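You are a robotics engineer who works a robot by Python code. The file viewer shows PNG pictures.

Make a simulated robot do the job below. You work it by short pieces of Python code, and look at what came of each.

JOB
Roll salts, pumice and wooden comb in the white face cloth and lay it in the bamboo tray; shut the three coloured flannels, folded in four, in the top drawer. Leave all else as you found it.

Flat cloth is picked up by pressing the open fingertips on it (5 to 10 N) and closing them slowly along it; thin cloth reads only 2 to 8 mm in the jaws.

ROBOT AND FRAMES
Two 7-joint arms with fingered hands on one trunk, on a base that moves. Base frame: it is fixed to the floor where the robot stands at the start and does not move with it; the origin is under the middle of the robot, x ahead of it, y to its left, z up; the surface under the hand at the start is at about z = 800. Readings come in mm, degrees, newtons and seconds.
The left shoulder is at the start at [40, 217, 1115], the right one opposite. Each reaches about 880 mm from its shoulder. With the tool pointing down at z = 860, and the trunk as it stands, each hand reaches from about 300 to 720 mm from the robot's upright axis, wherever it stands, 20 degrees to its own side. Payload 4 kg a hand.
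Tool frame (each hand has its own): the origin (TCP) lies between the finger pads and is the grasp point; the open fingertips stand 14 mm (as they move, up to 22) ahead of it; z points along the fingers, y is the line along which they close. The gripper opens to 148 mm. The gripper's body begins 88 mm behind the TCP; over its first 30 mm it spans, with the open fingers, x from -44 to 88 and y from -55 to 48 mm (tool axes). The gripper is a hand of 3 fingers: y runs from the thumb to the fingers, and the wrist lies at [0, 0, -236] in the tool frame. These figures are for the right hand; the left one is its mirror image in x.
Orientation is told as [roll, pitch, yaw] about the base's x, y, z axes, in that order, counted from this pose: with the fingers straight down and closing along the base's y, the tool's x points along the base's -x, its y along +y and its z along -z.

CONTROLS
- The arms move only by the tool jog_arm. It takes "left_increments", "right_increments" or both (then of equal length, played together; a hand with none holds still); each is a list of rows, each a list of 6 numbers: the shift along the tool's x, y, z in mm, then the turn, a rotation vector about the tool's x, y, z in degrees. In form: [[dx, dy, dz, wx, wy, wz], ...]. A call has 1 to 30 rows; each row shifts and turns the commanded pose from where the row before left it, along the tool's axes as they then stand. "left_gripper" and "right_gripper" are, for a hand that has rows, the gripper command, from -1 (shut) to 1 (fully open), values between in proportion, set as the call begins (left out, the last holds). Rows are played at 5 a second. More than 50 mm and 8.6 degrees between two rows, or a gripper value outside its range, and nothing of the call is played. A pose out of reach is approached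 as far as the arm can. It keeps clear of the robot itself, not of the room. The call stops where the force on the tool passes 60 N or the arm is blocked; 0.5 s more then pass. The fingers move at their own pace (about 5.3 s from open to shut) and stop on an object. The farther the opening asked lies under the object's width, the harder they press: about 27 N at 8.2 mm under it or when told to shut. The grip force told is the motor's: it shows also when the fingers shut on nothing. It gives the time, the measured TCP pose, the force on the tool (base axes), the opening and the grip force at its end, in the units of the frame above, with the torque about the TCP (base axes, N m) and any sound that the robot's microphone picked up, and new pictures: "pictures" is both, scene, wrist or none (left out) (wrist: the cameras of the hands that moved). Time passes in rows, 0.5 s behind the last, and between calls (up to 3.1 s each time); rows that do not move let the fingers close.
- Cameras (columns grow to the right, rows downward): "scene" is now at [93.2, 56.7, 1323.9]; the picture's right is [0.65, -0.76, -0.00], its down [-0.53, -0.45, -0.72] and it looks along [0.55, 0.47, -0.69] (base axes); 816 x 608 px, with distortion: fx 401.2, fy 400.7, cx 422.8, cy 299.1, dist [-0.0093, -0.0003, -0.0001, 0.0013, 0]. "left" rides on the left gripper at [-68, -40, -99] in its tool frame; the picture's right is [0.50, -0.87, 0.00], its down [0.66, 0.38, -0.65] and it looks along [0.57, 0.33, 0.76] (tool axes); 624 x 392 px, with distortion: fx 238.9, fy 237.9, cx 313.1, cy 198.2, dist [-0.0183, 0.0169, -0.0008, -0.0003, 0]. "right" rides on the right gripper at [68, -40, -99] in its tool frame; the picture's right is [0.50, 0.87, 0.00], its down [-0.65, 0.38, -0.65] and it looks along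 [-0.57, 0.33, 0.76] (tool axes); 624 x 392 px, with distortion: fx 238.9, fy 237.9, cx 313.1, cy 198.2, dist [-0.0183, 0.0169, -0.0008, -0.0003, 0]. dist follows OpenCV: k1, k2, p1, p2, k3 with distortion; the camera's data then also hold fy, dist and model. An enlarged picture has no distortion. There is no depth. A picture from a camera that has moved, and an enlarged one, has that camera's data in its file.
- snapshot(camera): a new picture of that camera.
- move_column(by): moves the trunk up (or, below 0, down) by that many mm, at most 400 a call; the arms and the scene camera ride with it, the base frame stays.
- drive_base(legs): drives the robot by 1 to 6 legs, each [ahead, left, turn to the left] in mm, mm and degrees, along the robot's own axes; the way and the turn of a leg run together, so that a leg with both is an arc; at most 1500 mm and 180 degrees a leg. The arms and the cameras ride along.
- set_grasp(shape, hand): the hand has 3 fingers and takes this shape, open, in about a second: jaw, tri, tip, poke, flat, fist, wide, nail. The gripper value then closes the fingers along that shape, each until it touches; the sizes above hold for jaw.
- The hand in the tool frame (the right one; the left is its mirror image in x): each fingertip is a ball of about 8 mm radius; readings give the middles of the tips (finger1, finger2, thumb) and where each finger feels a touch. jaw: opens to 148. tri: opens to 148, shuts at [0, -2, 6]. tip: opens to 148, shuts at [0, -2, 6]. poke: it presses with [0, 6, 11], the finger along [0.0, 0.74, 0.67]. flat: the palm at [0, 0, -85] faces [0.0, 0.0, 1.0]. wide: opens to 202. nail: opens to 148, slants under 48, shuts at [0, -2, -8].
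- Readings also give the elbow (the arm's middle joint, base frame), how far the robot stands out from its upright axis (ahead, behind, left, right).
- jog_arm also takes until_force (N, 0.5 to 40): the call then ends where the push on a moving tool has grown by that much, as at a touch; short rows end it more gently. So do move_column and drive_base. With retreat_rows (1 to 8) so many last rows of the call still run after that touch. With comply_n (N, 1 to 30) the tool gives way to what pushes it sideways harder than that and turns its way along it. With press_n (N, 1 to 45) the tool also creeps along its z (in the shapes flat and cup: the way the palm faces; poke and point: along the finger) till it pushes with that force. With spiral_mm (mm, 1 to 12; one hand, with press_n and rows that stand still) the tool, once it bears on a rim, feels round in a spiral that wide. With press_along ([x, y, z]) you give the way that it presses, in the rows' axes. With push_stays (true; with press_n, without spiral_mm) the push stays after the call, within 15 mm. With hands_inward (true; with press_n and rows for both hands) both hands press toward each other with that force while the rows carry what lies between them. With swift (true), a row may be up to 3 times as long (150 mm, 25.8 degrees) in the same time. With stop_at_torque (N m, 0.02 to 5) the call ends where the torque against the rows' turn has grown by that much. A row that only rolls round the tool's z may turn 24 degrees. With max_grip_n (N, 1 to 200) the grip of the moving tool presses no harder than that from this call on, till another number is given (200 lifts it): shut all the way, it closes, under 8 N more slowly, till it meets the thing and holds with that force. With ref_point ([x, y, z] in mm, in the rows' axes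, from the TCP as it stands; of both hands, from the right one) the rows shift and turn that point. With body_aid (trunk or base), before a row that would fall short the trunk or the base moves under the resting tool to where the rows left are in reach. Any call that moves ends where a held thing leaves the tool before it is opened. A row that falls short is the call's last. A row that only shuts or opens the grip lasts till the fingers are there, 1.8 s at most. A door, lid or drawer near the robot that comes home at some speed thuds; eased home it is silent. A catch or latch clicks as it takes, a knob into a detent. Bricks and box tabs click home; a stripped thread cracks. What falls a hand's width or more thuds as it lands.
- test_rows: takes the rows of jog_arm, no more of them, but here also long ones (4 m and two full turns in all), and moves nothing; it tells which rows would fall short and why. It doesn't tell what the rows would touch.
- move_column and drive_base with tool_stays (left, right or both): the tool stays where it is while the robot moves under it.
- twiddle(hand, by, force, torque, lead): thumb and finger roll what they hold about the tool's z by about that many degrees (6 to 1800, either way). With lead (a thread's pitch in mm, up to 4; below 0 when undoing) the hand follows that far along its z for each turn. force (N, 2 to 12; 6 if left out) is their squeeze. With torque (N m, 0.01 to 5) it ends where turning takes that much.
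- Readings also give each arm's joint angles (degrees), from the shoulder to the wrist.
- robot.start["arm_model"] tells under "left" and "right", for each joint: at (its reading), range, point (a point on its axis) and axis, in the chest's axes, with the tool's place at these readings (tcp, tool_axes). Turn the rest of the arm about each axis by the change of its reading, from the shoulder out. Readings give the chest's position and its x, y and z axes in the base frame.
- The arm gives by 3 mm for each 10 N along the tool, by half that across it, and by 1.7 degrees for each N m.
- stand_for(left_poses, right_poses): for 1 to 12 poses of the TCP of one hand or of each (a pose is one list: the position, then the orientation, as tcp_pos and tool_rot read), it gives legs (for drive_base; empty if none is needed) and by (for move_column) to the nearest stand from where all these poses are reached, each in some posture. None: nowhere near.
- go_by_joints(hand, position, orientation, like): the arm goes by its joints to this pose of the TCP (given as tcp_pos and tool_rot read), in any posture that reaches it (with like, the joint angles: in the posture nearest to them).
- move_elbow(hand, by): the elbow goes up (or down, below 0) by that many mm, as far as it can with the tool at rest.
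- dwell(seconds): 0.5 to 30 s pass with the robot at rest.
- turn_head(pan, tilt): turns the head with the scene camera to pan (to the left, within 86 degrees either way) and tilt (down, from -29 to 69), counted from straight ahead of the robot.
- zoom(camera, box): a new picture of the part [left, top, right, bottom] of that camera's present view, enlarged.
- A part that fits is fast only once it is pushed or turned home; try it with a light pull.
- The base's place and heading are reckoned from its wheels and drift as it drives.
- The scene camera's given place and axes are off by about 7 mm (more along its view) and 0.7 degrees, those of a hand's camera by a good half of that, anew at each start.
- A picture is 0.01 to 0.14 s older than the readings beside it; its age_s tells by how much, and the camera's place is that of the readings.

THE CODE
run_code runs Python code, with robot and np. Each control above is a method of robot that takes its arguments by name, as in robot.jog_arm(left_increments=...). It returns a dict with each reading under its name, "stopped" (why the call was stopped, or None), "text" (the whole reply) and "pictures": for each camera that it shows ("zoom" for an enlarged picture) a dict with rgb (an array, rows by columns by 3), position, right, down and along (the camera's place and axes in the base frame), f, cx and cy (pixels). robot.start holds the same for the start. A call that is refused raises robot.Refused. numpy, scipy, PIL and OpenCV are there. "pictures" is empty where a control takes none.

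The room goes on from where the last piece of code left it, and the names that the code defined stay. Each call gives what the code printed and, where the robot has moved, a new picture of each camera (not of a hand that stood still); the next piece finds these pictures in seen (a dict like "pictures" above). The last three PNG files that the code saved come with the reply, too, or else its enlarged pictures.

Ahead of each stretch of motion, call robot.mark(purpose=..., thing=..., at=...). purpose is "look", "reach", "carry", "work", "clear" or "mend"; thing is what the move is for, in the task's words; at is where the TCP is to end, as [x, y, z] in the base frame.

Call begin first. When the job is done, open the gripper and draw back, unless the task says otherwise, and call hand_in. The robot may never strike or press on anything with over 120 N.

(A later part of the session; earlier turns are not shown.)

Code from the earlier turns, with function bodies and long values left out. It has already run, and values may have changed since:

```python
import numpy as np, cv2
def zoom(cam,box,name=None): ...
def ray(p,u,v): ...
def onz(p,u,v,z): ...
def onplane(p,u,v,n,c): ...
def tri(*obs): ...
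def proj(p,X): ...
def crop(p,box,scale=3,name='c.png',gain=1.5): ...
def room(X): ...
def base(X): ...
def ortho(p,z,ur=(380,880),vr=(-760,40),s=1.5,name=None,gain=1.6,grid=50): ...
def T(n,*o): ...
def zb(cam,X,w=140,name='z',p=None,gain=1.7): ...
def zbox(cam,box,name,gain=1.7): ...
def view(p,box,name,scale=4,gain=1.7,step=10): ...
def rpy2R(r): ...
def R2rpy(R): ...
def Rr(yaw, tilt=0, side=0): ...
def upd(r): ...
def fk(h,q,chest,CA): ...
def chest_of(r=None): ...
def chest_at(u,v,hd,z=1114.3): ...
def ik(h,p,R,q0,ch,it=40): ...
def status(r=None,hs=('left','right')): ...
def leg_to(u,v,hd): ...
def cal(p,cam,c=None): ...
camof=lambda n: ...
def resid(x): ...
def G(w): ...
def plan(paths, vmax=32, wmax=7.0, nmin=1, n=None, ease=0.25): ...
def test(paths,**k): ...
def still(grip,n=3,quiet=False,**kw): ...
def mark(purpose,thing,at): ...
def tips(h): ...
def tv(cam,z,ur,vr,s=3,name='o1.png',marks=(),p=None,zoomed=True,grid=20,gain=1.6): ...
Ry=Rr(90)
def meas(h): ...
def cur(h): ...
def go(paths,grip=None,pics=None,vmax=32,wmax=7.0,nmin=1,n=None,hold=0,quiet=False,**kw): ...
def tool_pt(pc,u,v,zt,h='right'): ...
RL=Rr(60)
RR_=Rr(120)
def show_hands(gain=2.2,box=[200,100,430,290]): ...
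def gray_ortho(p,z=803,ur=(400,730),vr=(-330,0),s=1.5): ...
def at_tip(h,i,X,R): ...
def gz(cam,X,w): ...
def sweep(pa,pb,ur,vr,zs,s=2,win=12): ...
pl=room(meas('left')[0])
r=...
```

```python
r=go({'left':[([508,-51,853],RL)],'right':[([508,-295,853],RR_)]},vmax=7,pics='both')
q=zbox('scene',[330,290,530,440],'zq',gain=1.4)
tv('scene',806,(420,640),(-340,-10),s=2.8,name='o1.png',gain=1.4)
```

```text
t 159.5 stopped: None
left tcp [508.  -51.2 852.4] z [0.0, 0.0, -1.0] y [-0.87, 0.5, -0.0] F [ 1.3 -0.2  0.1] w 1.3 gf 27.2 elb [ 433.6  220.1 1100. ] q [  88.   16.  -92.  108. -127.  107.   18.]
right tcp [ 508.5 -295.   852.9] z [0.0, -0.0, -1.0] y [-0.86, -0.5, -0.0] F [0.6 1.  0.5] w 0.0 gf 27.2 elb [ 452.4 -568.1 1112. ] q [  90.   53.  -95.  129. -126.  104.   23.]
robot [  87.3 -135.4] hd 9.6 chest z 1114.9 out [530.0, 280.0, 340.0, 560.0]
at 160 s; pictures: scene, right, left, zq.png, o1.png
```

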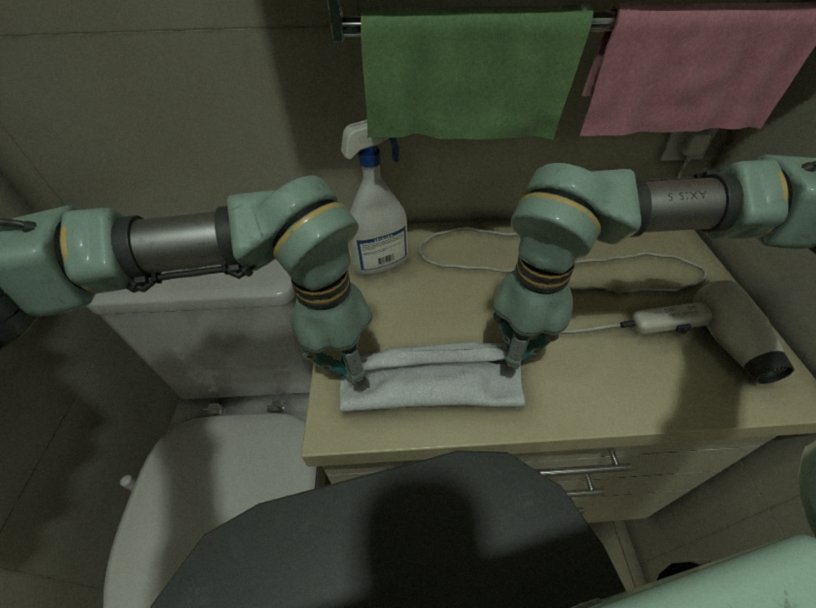

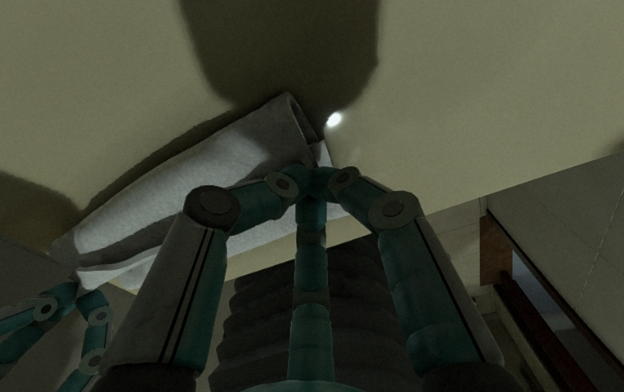

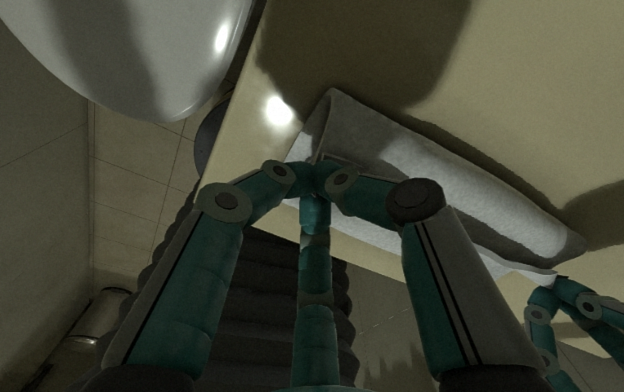

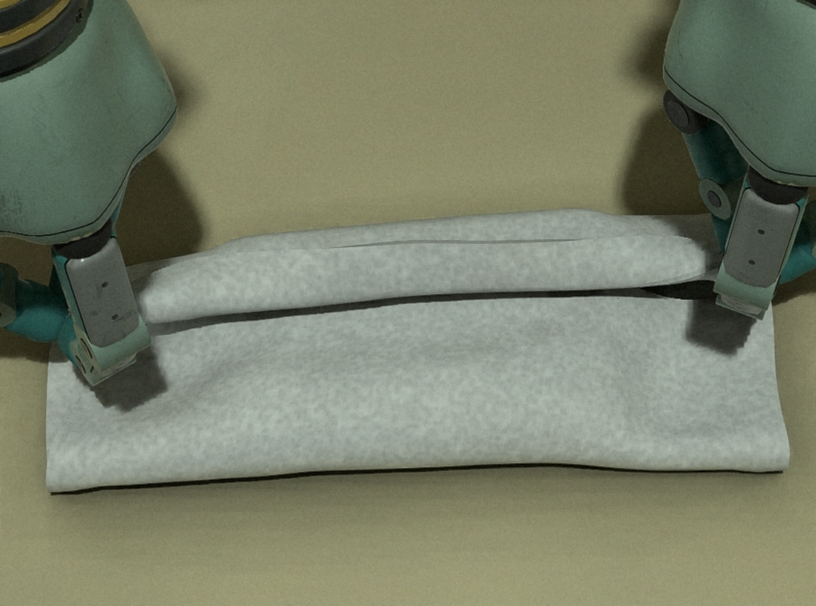

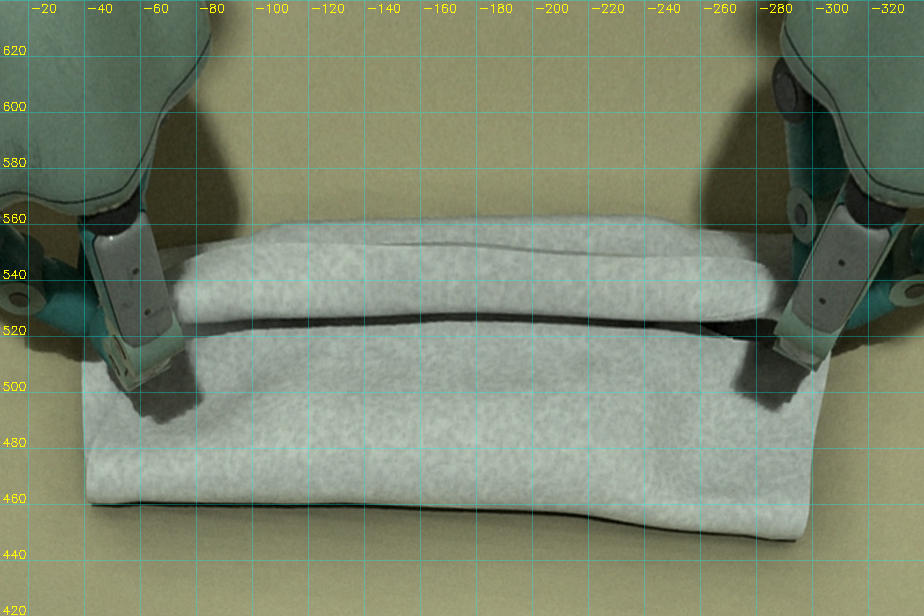

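```python
zbox('left',[230,60,480,260],'zl',gain=2.4)
zbox('right',[150,70,400,260],'zr',gain=2.4)
pa=gz('scene',[510,-170,815],200)
for cam in('left','right'):
    pb=cal(robot.snapshot(camera=cam)['pictures'][cam],cam)
    ur=(440,580);vr=(-310,-30)
    Hh,C=sweep(pa,pb,ur,vr,np.arange(800,860,1.0),win=8)
    for v in (-110,-140,-170,-200,-230):
        print(cam,v,[(u,int(Hh[(580-u)*2,(-30-v)*2])) for u in range(455,561,8) if C[(580-u)*2,(-30-v)*2]>0.5])
zbox('scene',[440,330,540,420],'zq',gain=1.6)
```

```text
left -110 [(455, 802), (463, 809), (471, 829), (479, 849), (487, 831), (495, 846), (519, 800), (527, 812), (535, 800), (543, 845), (559, 812)]
left -140 [(455, 819), (463, 806), (519, 810), (527, 808), (535, 800), (543, 855), (551, 817), (559, 813)]
left -170 [(455, 800), (519, 808), (527, 818), (535, 840), (543, 856), (551, 805), (559, 814)]
left -200 [(503, 830), (511, 840), (519, 808), (527, 816), (535, 838), (543, 858), (551, 817), (559, 815)]
left -230 [(463, 801), (495, 859), (503, 830), (519, 818), (527, 817), (535, 819), (543, 827), (551, 819), (559, 817)]
right -110 [(455, 831), (479, 848), (503, 842), (511, 844), (519, 818), (527, 818), (535, 833), (543, 813)]
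right -140 [(487, 834), (503, 831), (511, 800), (519, 808), (527, 819), (535, 834), (551, 819), (559, 826)]
right -170 [(487, 858), (495, 851), (519, 811), (527, 819), (535, 840), (543, 856), (551, 817), (559, 800)]
right -200 [(455, 816), (463, 804), (503, 834), (527, 810), (535, 804), (543, 857), (551, 817), (559, 815)]
right -230 [(455, 814), (463, 806), (487, 853), (495, 846), (519, 808), (527, 812), (535, 816), (543, 810), (551, 819), (559, 816)]
at 160 s; pictures: zl.png, zr.png, zq.png
```

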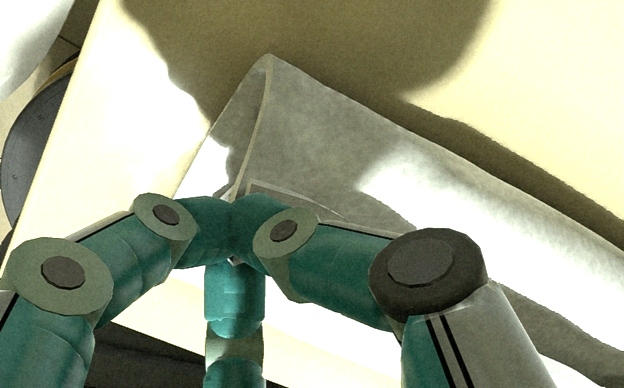

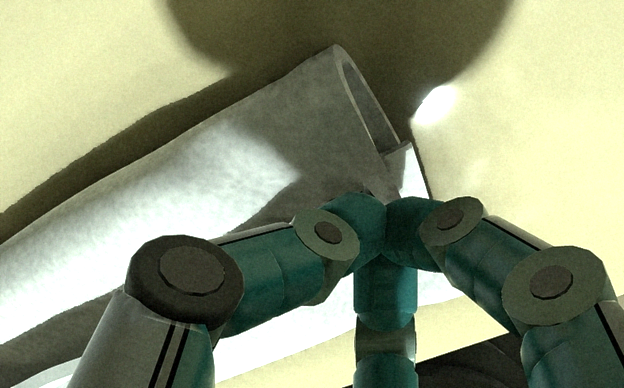

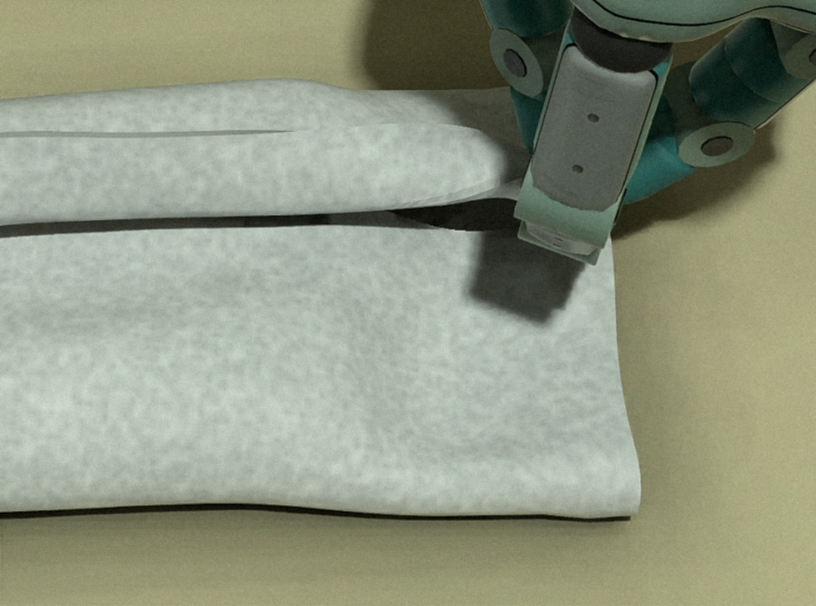

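```python
r=go({'left':[([498,-51,862],RL),([474,-51,864],RL)],'right':[([498,-295,862],RR_),([474,-295,864],RR_)]},vmax=5,pics='both')
q=zbox('scene',[330,310,530,460],'zq',gain=1.4)
tv('scene',806,(390,600),(-340,-10),s=2.8,name='o1.png',gain=1.4)
show_hands(box=[150,40,480,290])
```

```text
t 162.3 stopped: None
left tcp [474.1 -50.3 863.6] z [0.0, 0.0, -1.0] y [-0.87, 0.5, -0.0] F [ 1.2 -0.8 -0.2] w 1.3 gf 27.3 elb [ 431.2  226.9 1105. ] q [  88.   17.  -91.  115. -127.  109.   23.]
right tcp [ 473.6 -294.8  863.7] z [0.0, -0.0, -1.0] y [-0.87, -0.5, 0.0] F [ 1.  -0.2 -0.3] w 0.0 gf 27.0 elb [ 448.3 -572.2 1115. ] q [  90.   54.  -94.  136. -126.  106.   29.]
robot [  87.3 -135.4] hd 9.6 chest z 1114.9 out [500.0, 280.0, 350.0, 560.0]
at 162 s; pictures: scene, right, left, zq.png, o1.png, hands.png
```

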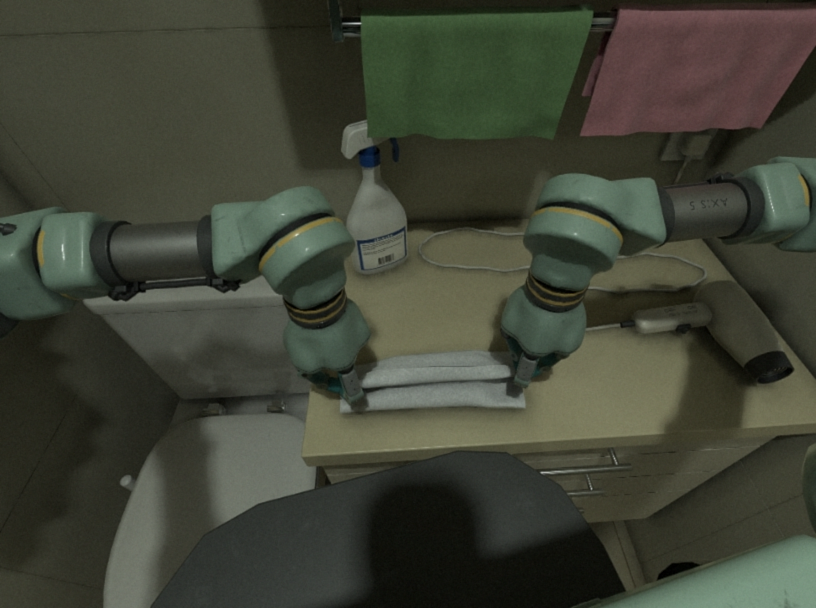

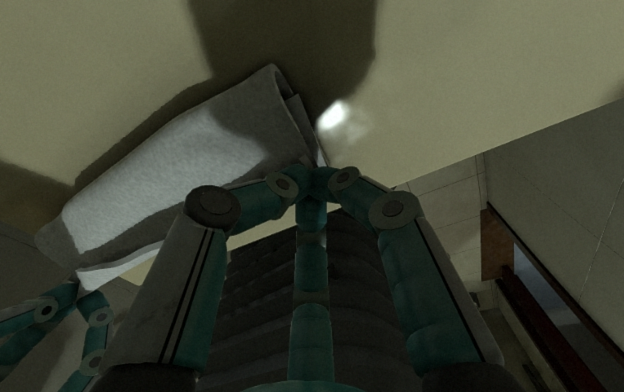

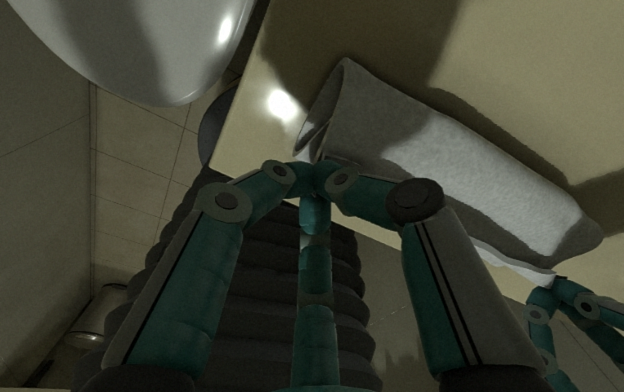

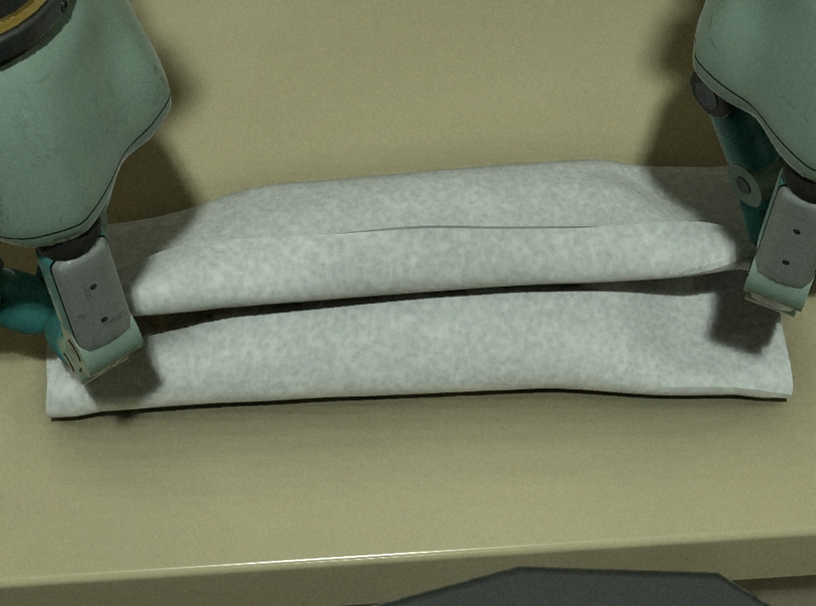

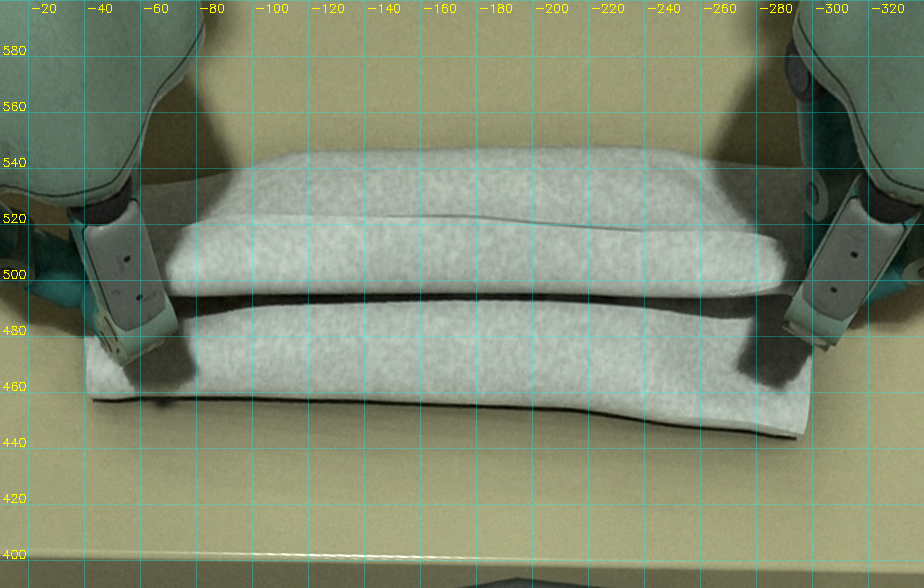

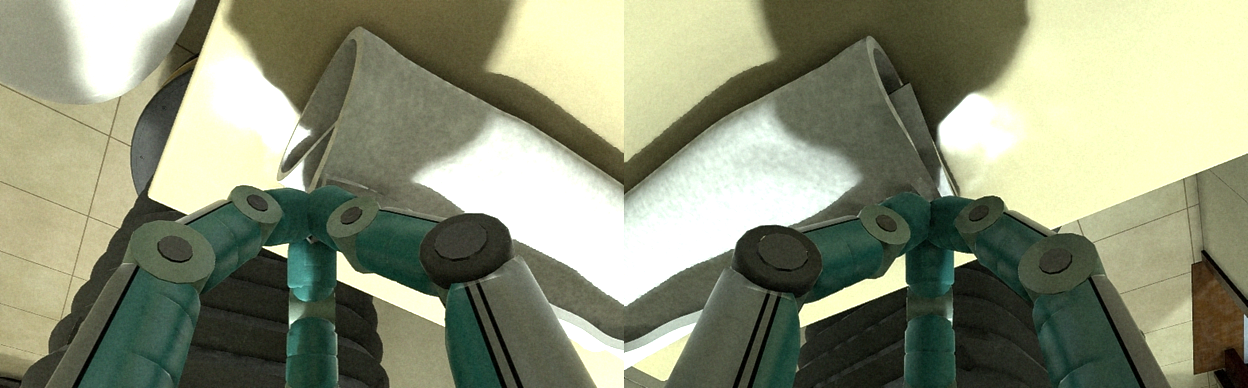

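```python
r=go({'left':[([446,-51,860],RL)],'right':[([443,-295,860],RR_)]},vmax=5,pics='both')
q=zbox('scene',[330,320,530,470],'zq',gain=1.4)
tv('scene',806,(390,600),(-340,-10),s=2.8,name='o1.png',gain=1.4)
show_hands(box=[150,20,480,290])
```

```text
t 164.2 stopped: None
left tcp [446.5 -51.3 860.9] z [0.0, 0.0, -1.0] y [-0.87, 0.5, -0.0] F [ 0.5 -0.  -0.2] w 1.3 gf 27.1 elb [ 430.4  228.1 1100. ] q [  88.   17.  -90.  121. -129.  110.   28.]
right tcp [ 443.4 -294.9  860. ] z [0.0, 0.0, -1.0] y [-0.86, -0.5, -0.0] F [ 0.7  0.4 -1.1] w 0.0 gf 27.0 elb [ 448.  -573.2 1109. ] q [  89.   54.  -93.  143. -128.  107.   34.]
robot [  87.3 -135.4] hd 9.6 chest z 1114.9 out [470.0, 280.0, 350.0, 560.0]
at 165 s; pictures: scene, right, left, zq.png, o1.png, hands.png
```

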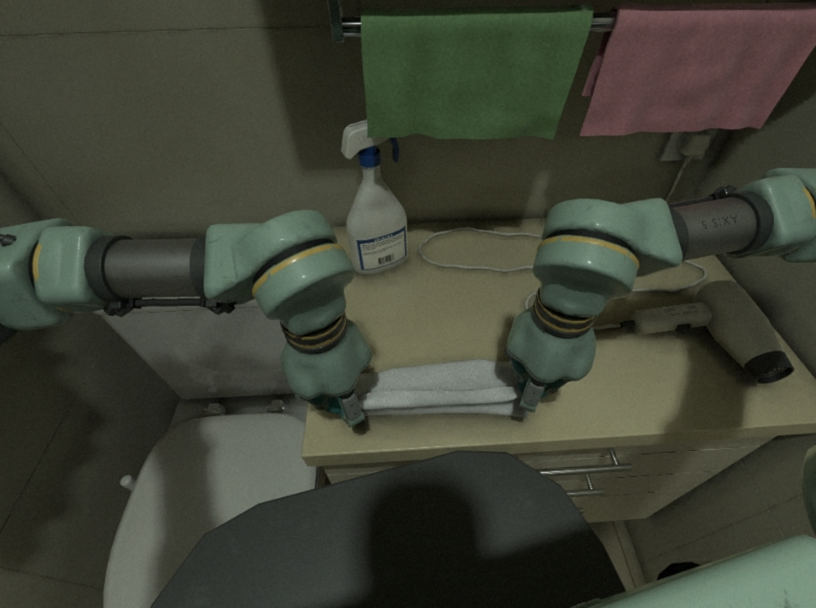

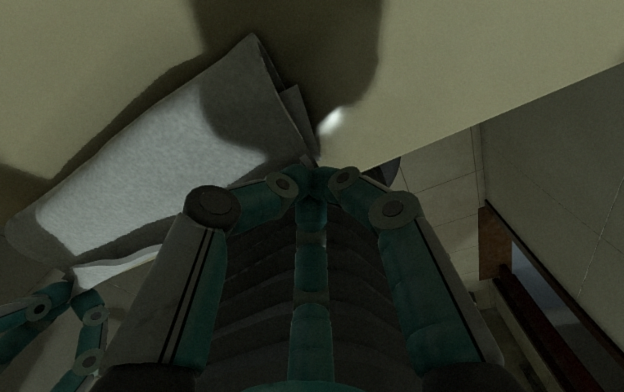

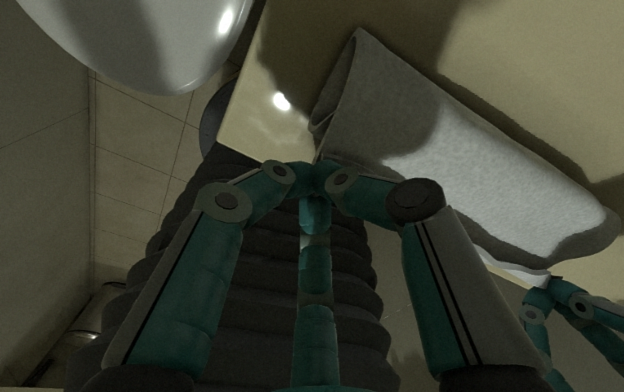

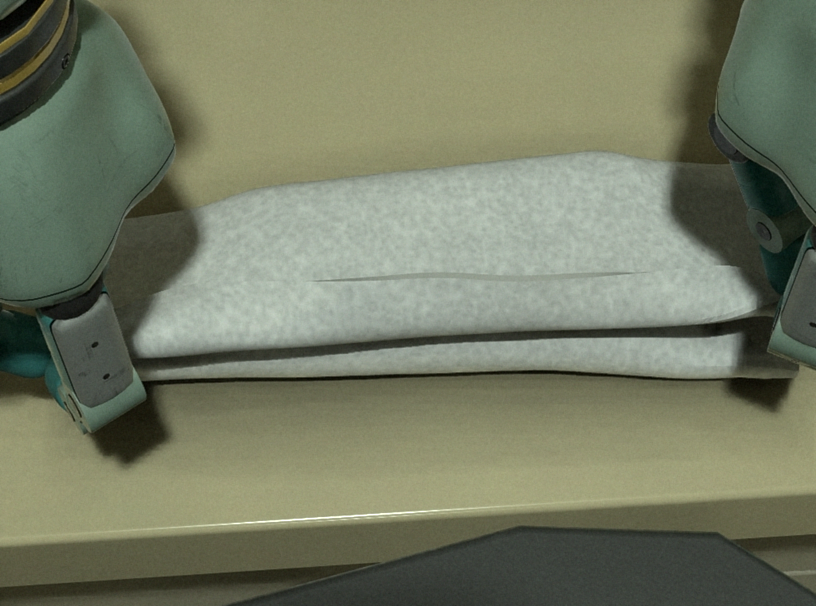

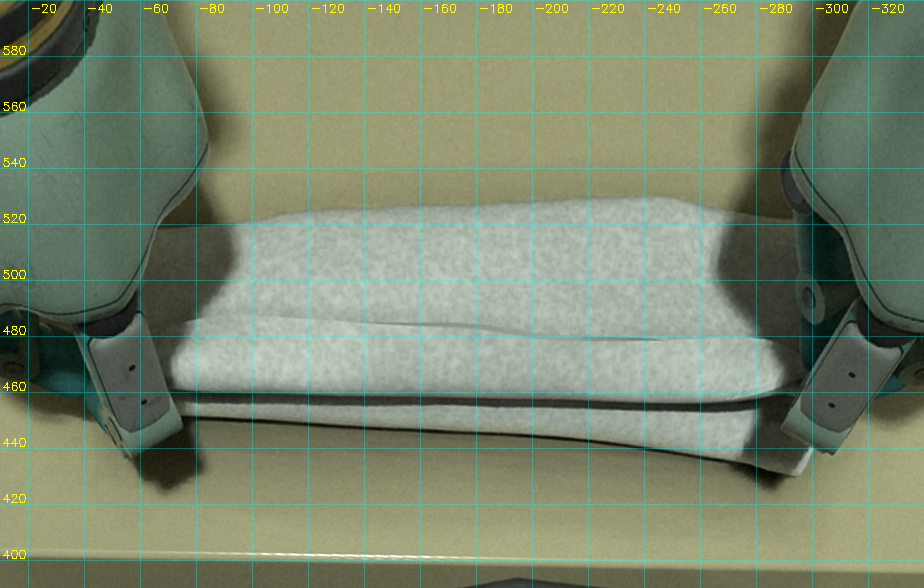

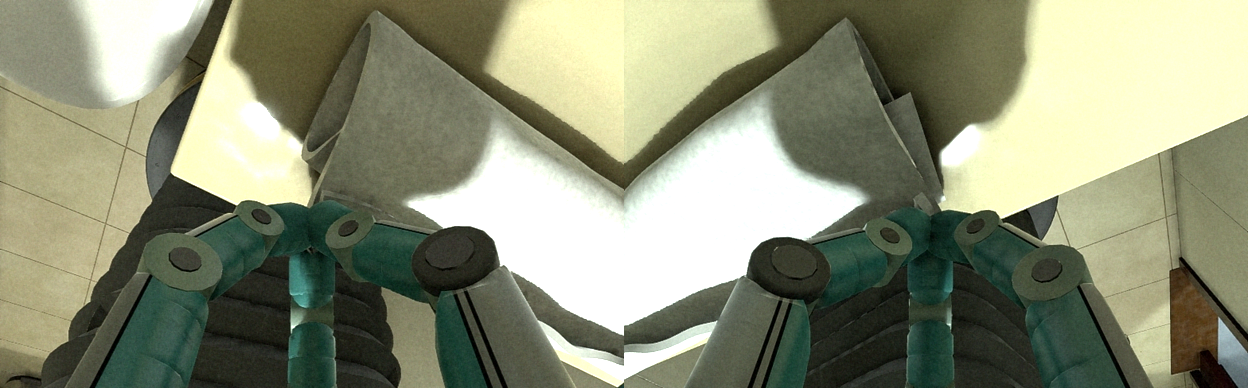

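```python
RRn=Rr(120,tilt=-4)
path={'left':[([440,-52,846],RL),([437,-52,832],RL)],'right':[([436,-294,846],RRn),([432,-294,833],RRn)]}
test(path)
r=go(path,vmax=6,quiet=True)
mark('clear','white face cloth',[436,-300,860])
r=still({'left':34,'right':34},n=6,pictures='both')
q=zbox('scene',[330,320,530,470],'zq',gain=1.4)
show_hands(box=[150,20,480,290])
```

```text
3 rows; every row is in reach
left 
left model: err 0.1 elbow min [ 428.   227.2 1077.2] max [ 429.4  227.3 1094. ] q end [  84.   17.  -93.  121. -132.  108.   30.]
right model: err 0.2 elbow min [ 447.4 -573.7 1089.7] max [ 447.6 -572.6 1103.9] q end [  84.   54.  -95.  140. -128.  104.   33.]
t 169.3 stopped: None
left tcp [436.1 -52.1 832. ] z [0.0, 0.0, -1.0] y [-0.87, 0.5, -0.0] F [0.3 0.  0.2] w 33.2 gf 0.0 elb [ 428.2  227.7 1074. ] q [  84.   17.  -92.  123. -133.  109.   30.]
right tcp [ 431.7 -293.5  833. ] z [-0.07, 0.0, -1.0] y [-0.87, -0.5, 0.06] F [0.3 0.3 0. ] w 33.6 gf 0.0 elb [ 448.3 -572.2 1090. ] q [  84.   54.  -94.  141. -128.  105.   34.]
robot [  87.3 -135.4] hd 9.6 chest z 1114.5 out [460.0, 280.0, 360.0, 560.0]
at 169 s; pictures: scene, right, left, zq.png, hands.png
```

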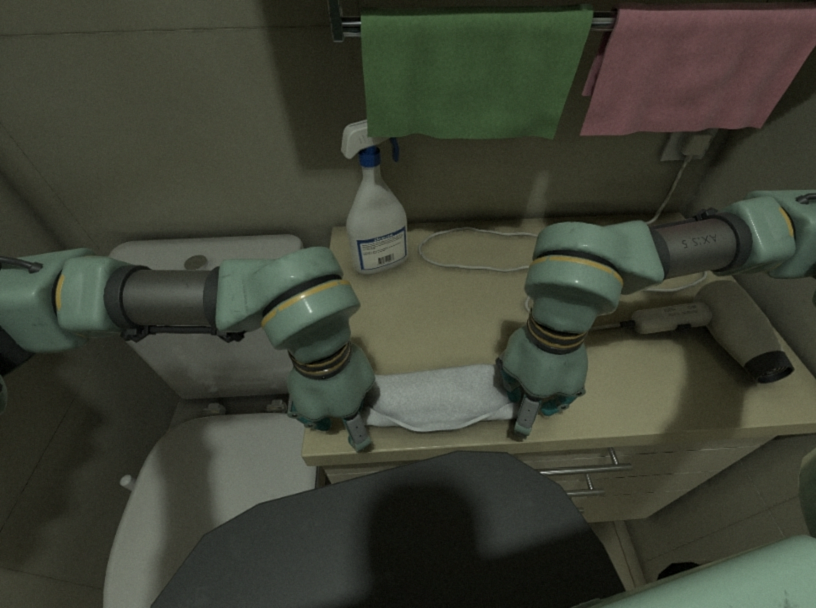

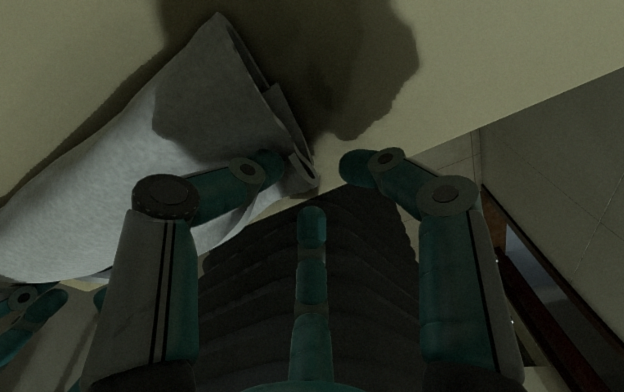

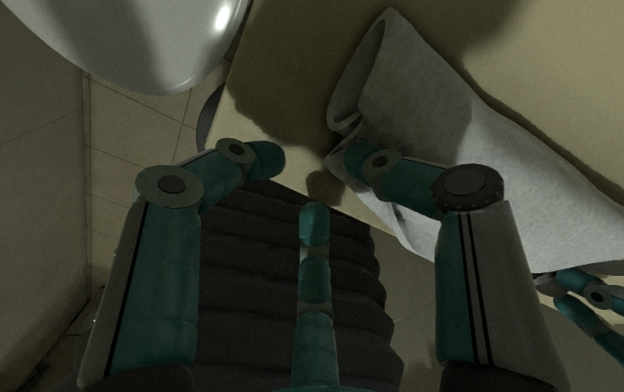

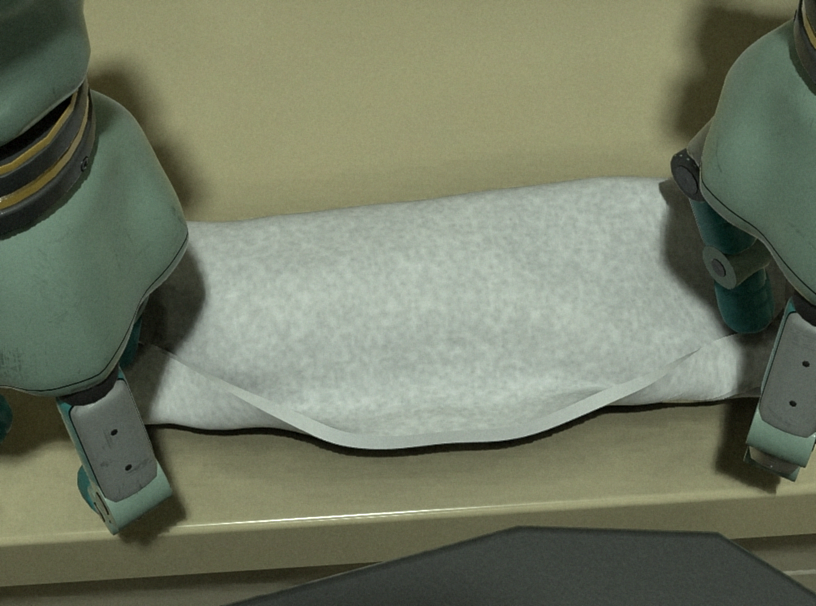

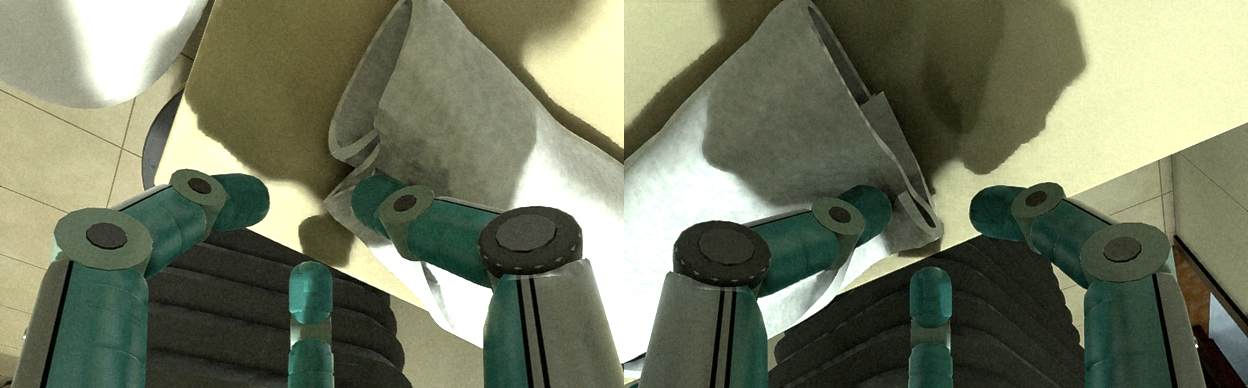

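```python
pathL=[([432,-52,858],RL),([455,-110,900],Rr(78)),([462,-165,895],Rr(90))]
pathR=[([429,-296,859],RRn),([480,-370,905],Rr(112)),([520,-420,920],Rr(105))]
test({'left':pathL,'right':pathR})
mark('reach','rolled face cloth',[462,-168,817])
r=go({'left':[pathL[0]],'right':[pathR[0]]},vmax=14,quiet=True)
r=go({'left':pathL[1:],'right':pathR[1:]},grip={'left':124},n=14,pics='both')
q=zbox('scene',[330,320,530,470],'zq',gain=1.4)
tv('left',812,(380,560),(-320,-20),s=3,name='o1.png',gain=1.6,zoomed=False,marks=tips('left'))
```

```text
8 rows; every row is in reach
left 
left model: err 0.2 elbow min [ 428.4  112.6 1081.8] max [ 456.6  227.4 1109.4] q end [  87.   -1.  -84.  104. -132.  119.   55.]
right model: err 0.3 elbow min [ 360.5 -649.  1096.3] max [ 447.2 -573.4 1137.1] q end [ 100.   72.  -94.  124. -122.  114.    9.]
t 174.5 stopped: None
left tcp [ 461.6 -165.3  895.1] z [0.0, -0.0, -1.0] y [-1.0, -0.0, 0.0] F [ 0.2  0.7 -0.5] w 123.2 gf 0.1 elb [ 457.5  114.1 1103. ] q [  88.   -1.  -84.  105. -131.  118.   56.]
right tcp [ 520.7 -420.2  919.9] z [-0.0, -0.0, -1.0] y [-0.96, -0.26, 0.0] F [-0.4  0.7 -0.3] w 33.6 gf 0.1 elb [ 359.9 -649.1 1136. ] q [  99.   72.  -92.  124. -122.  115.    8.]
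robot [  87.3 -135.4] hd 9.6 chest z 1114.5 out [470.0, 280.0, 280.0, 630.0]
at 175 s; pictures: scene, right, left, zq.png, o1.png
```

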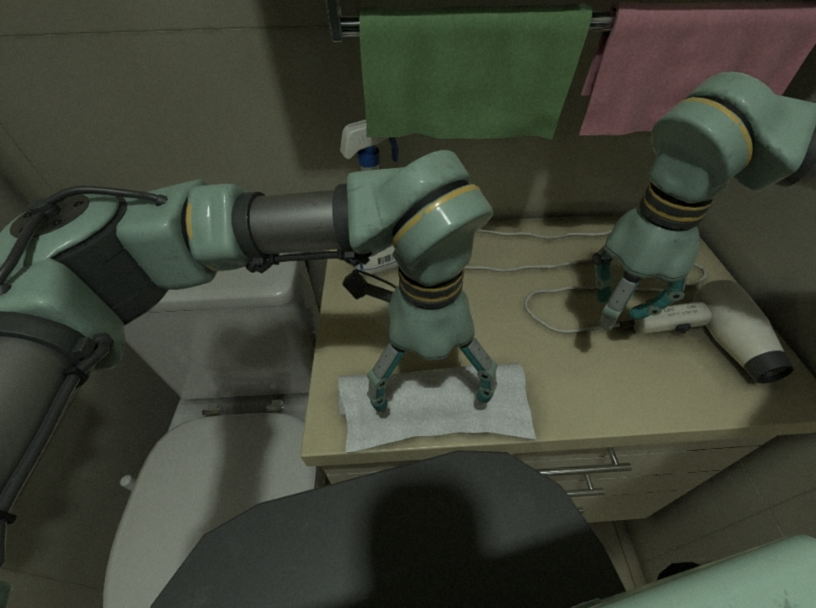

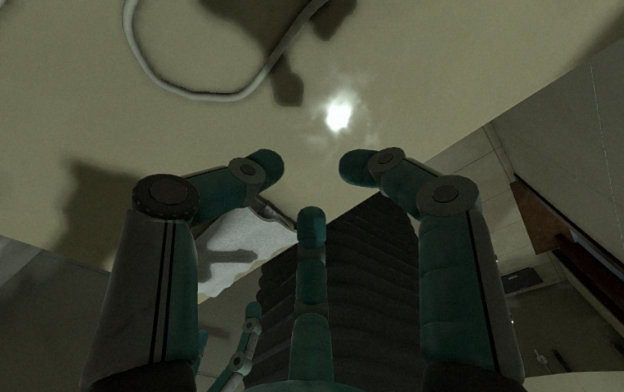

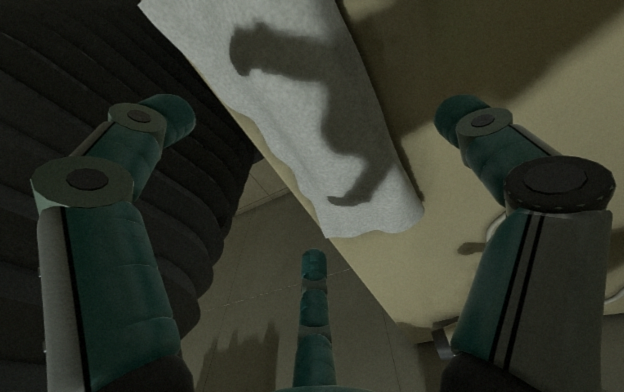

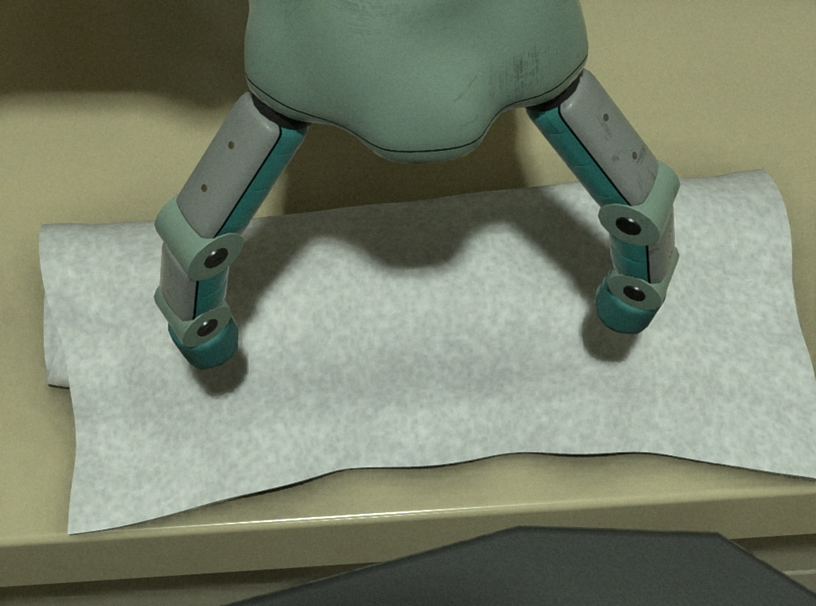

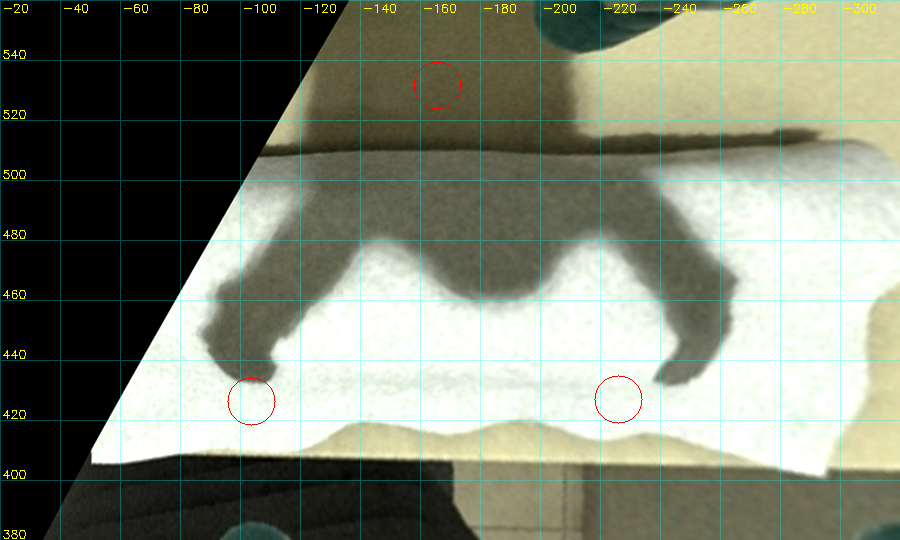

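```python
r=go({'left':[([455,-168,850],Ry),([455,-168,820.5],Ry)]},vmax=14,quiet=True)
print(tips('left'),r['left_contact_force'])
r=still({'left':76},n=10,max_grip_n=12,pictures='both')
print(r['left_fingertips']);print(tips('left'))
q=zbox('scene',[330,320,530,470],'zq',gain=1.4)
```

```text
[[ 420.  -106.5  814.7]
 [ 420.8 -228.8  815.8]
 [ 525.4 -168.3  815.7]] [0.4, -0.1, -0.2]
t 179.8 stopped: None
left tcp [ 455.6 -167.6  820.7] z [-0.0, -0.0, -1.0] y [-1.0, -0.0, 0.0] F [0.4 0.1 0. ] w 63.4 gf 0.9 elb [ 451.2  113.6 1049. ] q [  79.   -1.  -90.  105. -138.  114.   59.]
robot [  87.3 -135.4] hd 9.6 chest z 1115.1 out [470.0, 280.0, 280.0, 630.0]
  > left_touch: [-, -, [0.6, -40.0, 9.4]]
[[-27.9, 18.9, 5.7], [26.9, 17.6, 5.5], [0.0, -47.3, 5.6]]
[[ 436.7 -139.7  815. ]
 [ 438.  -194.5  815.3]
 [ 502.9 -167.6  815. ]]
at 180 s; pictures: scene, left, zq.png
```

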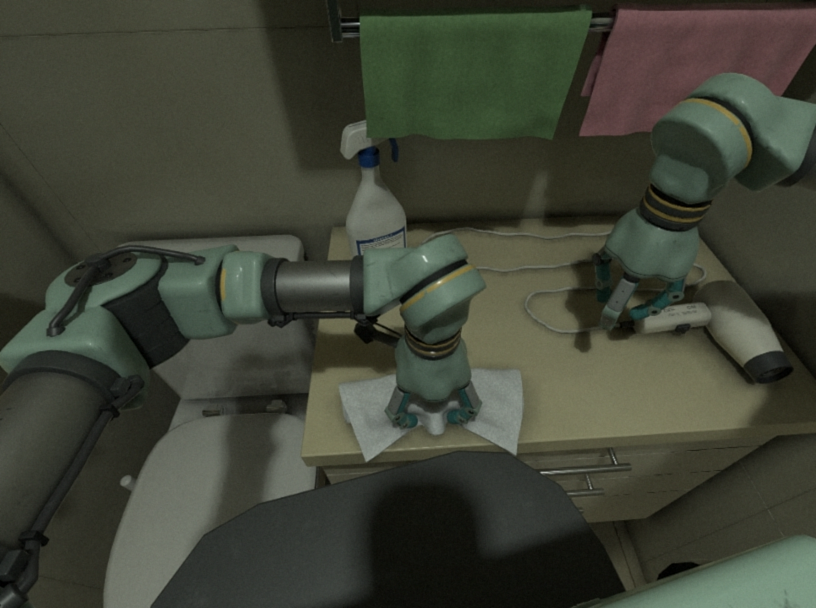

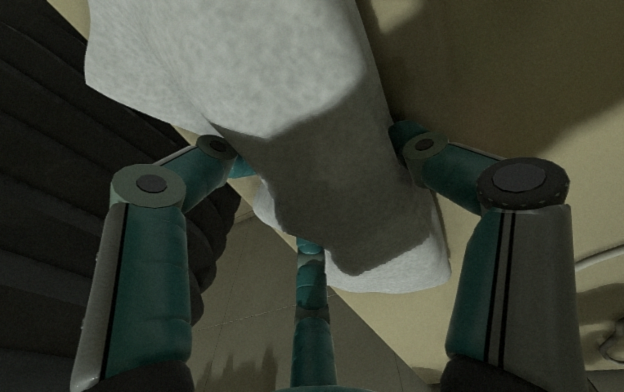

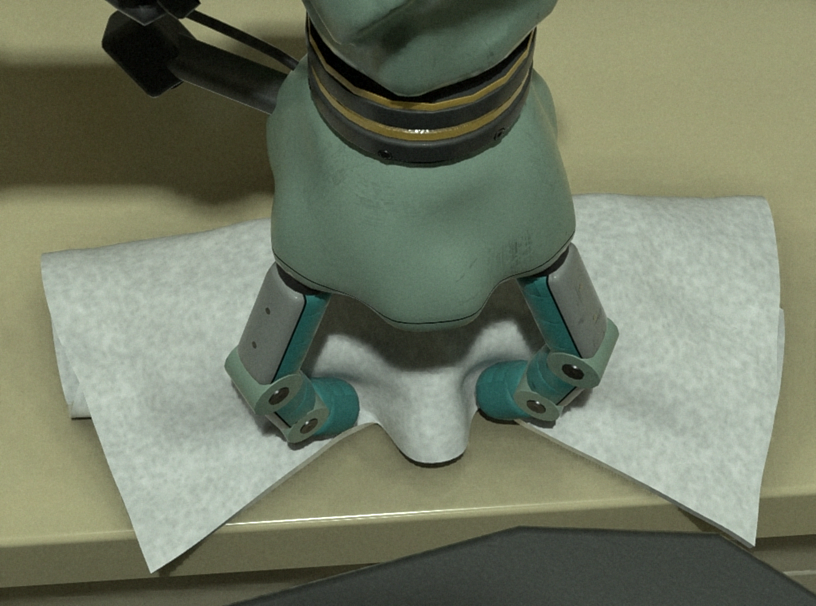

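```python
r=still({'left':56},n=5,max_grip_n=12,pictures='wrist')
print(r['left_fingertips']);print(tips('left'))
q=zbox('scene',[330,320,530,470],'zq',gain=1.4)
```

```text
t 181.3 stopped: None
left tcp [ 455.6 -167.6  820.7] z [0.0, -0.0, -1.0] y [-1.0, -0.0, 0.0] F [0.3 0.  0.2] w 58.6 gf 5.2 elb [ 451.2  113.6 1049. ] q [  79.   -1.  -90.  105. -138.  114.   59.]
robot [  87.3 -135.4] hd 9.6 chest z 1115.1 out [470.0, 280.0, 280.0, 630.0]
  > left_touch: [-, -, [-0.3, -39.3, 9.0]]
[[-21.7, 16.9, 4.8], [21.2, 16.9, 5.3], [0.2, -44.7, 6.4]]
[[ 438.7 -145.9  815.9]
 [ 438.7 -188.8  815.4]
 [ 500.3 -167.8  814.3]]
at 182 s; pictures: scene, left, zq.png
```

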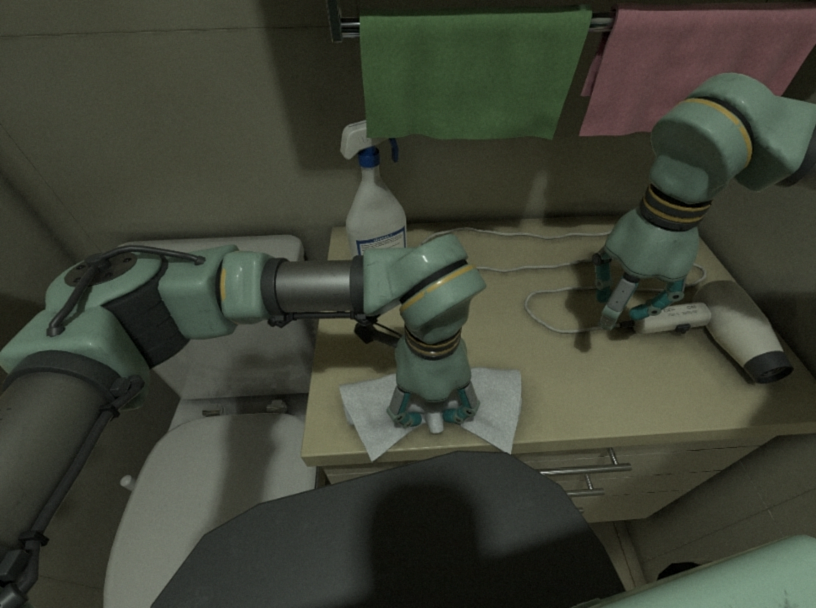

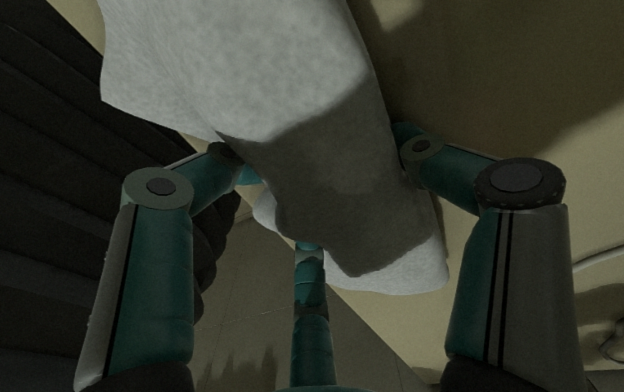

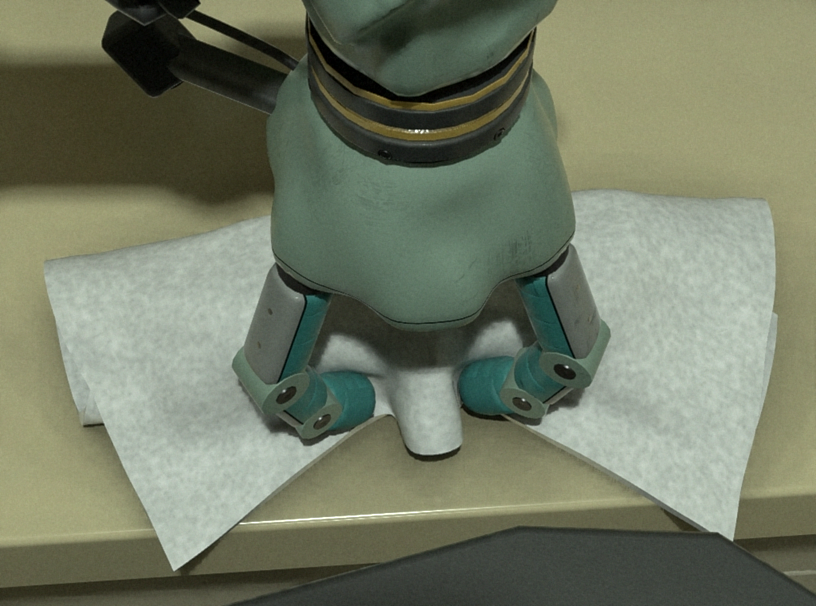

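```python
r=still({'left':52},n=3,max_grip_n=12)
mark('carry','rolled face cloth',[392,490,1118])
r=go({'left':[([462,-168,858],Ry)]},vmax=6,pics='both')
print(r['left_fingertips']);print(tips('left'))
q=zbox('scene',[320,310,540,474],'zq',gain=1.4)
zbox('right',[100,170,330,330],'zr',gain=2.2)
```

```text
t 183.4 stopped: None
left tcp [ 455.6 -167.6  820.7] z [0.0, -0.0, -1.0] y [-1.0, -0.0, 0.0] F [0.4 0.1 0.1] w 58.6 gf 4.5 elb [ 451.2  113.6 1049. ] q [  79.   -1.  -90.  105. -138.  114.   59.]
robot [  87.3 -135.4] hd 9.6 chest z 1115.1 out [470.0, 280.0, 280.0, 630.0]
  > left_touch: [-, -, [0.7, -39.1, 8.8]]
t 185.9 stopped: None
left tcp [ 461.2 -168.7  857.6] z [-0.0, 0.01, -1.0] y [-1.0, -0.0, 0.0] F [ 0.3  0.2 -1.7] w 58.3 gf 5.4 elb [ 455.3  109.5 1078. ] q [  84.   -2.  -87.  104. -134.  116.   57.]
robot [  87.3 -135.4] hd 9.6 chest z 1115.1 out [470.0, 280.0, 280.0, 630.0]
  > left_touch: [-, -, [0.6, -38.9, 10.9]]
[[-21.7, 16.9, 4.8], [23.1, 16.6, 5.1], [0.2, -44.7, 6.4]]
[[ 444.3 -146.9  853. ]
 [ 444.6 -191.7  852.4]
 [ 505.9 -168.8  851. ]]
at 186 s; pictures: scene, left, zq.png, zr.png
```

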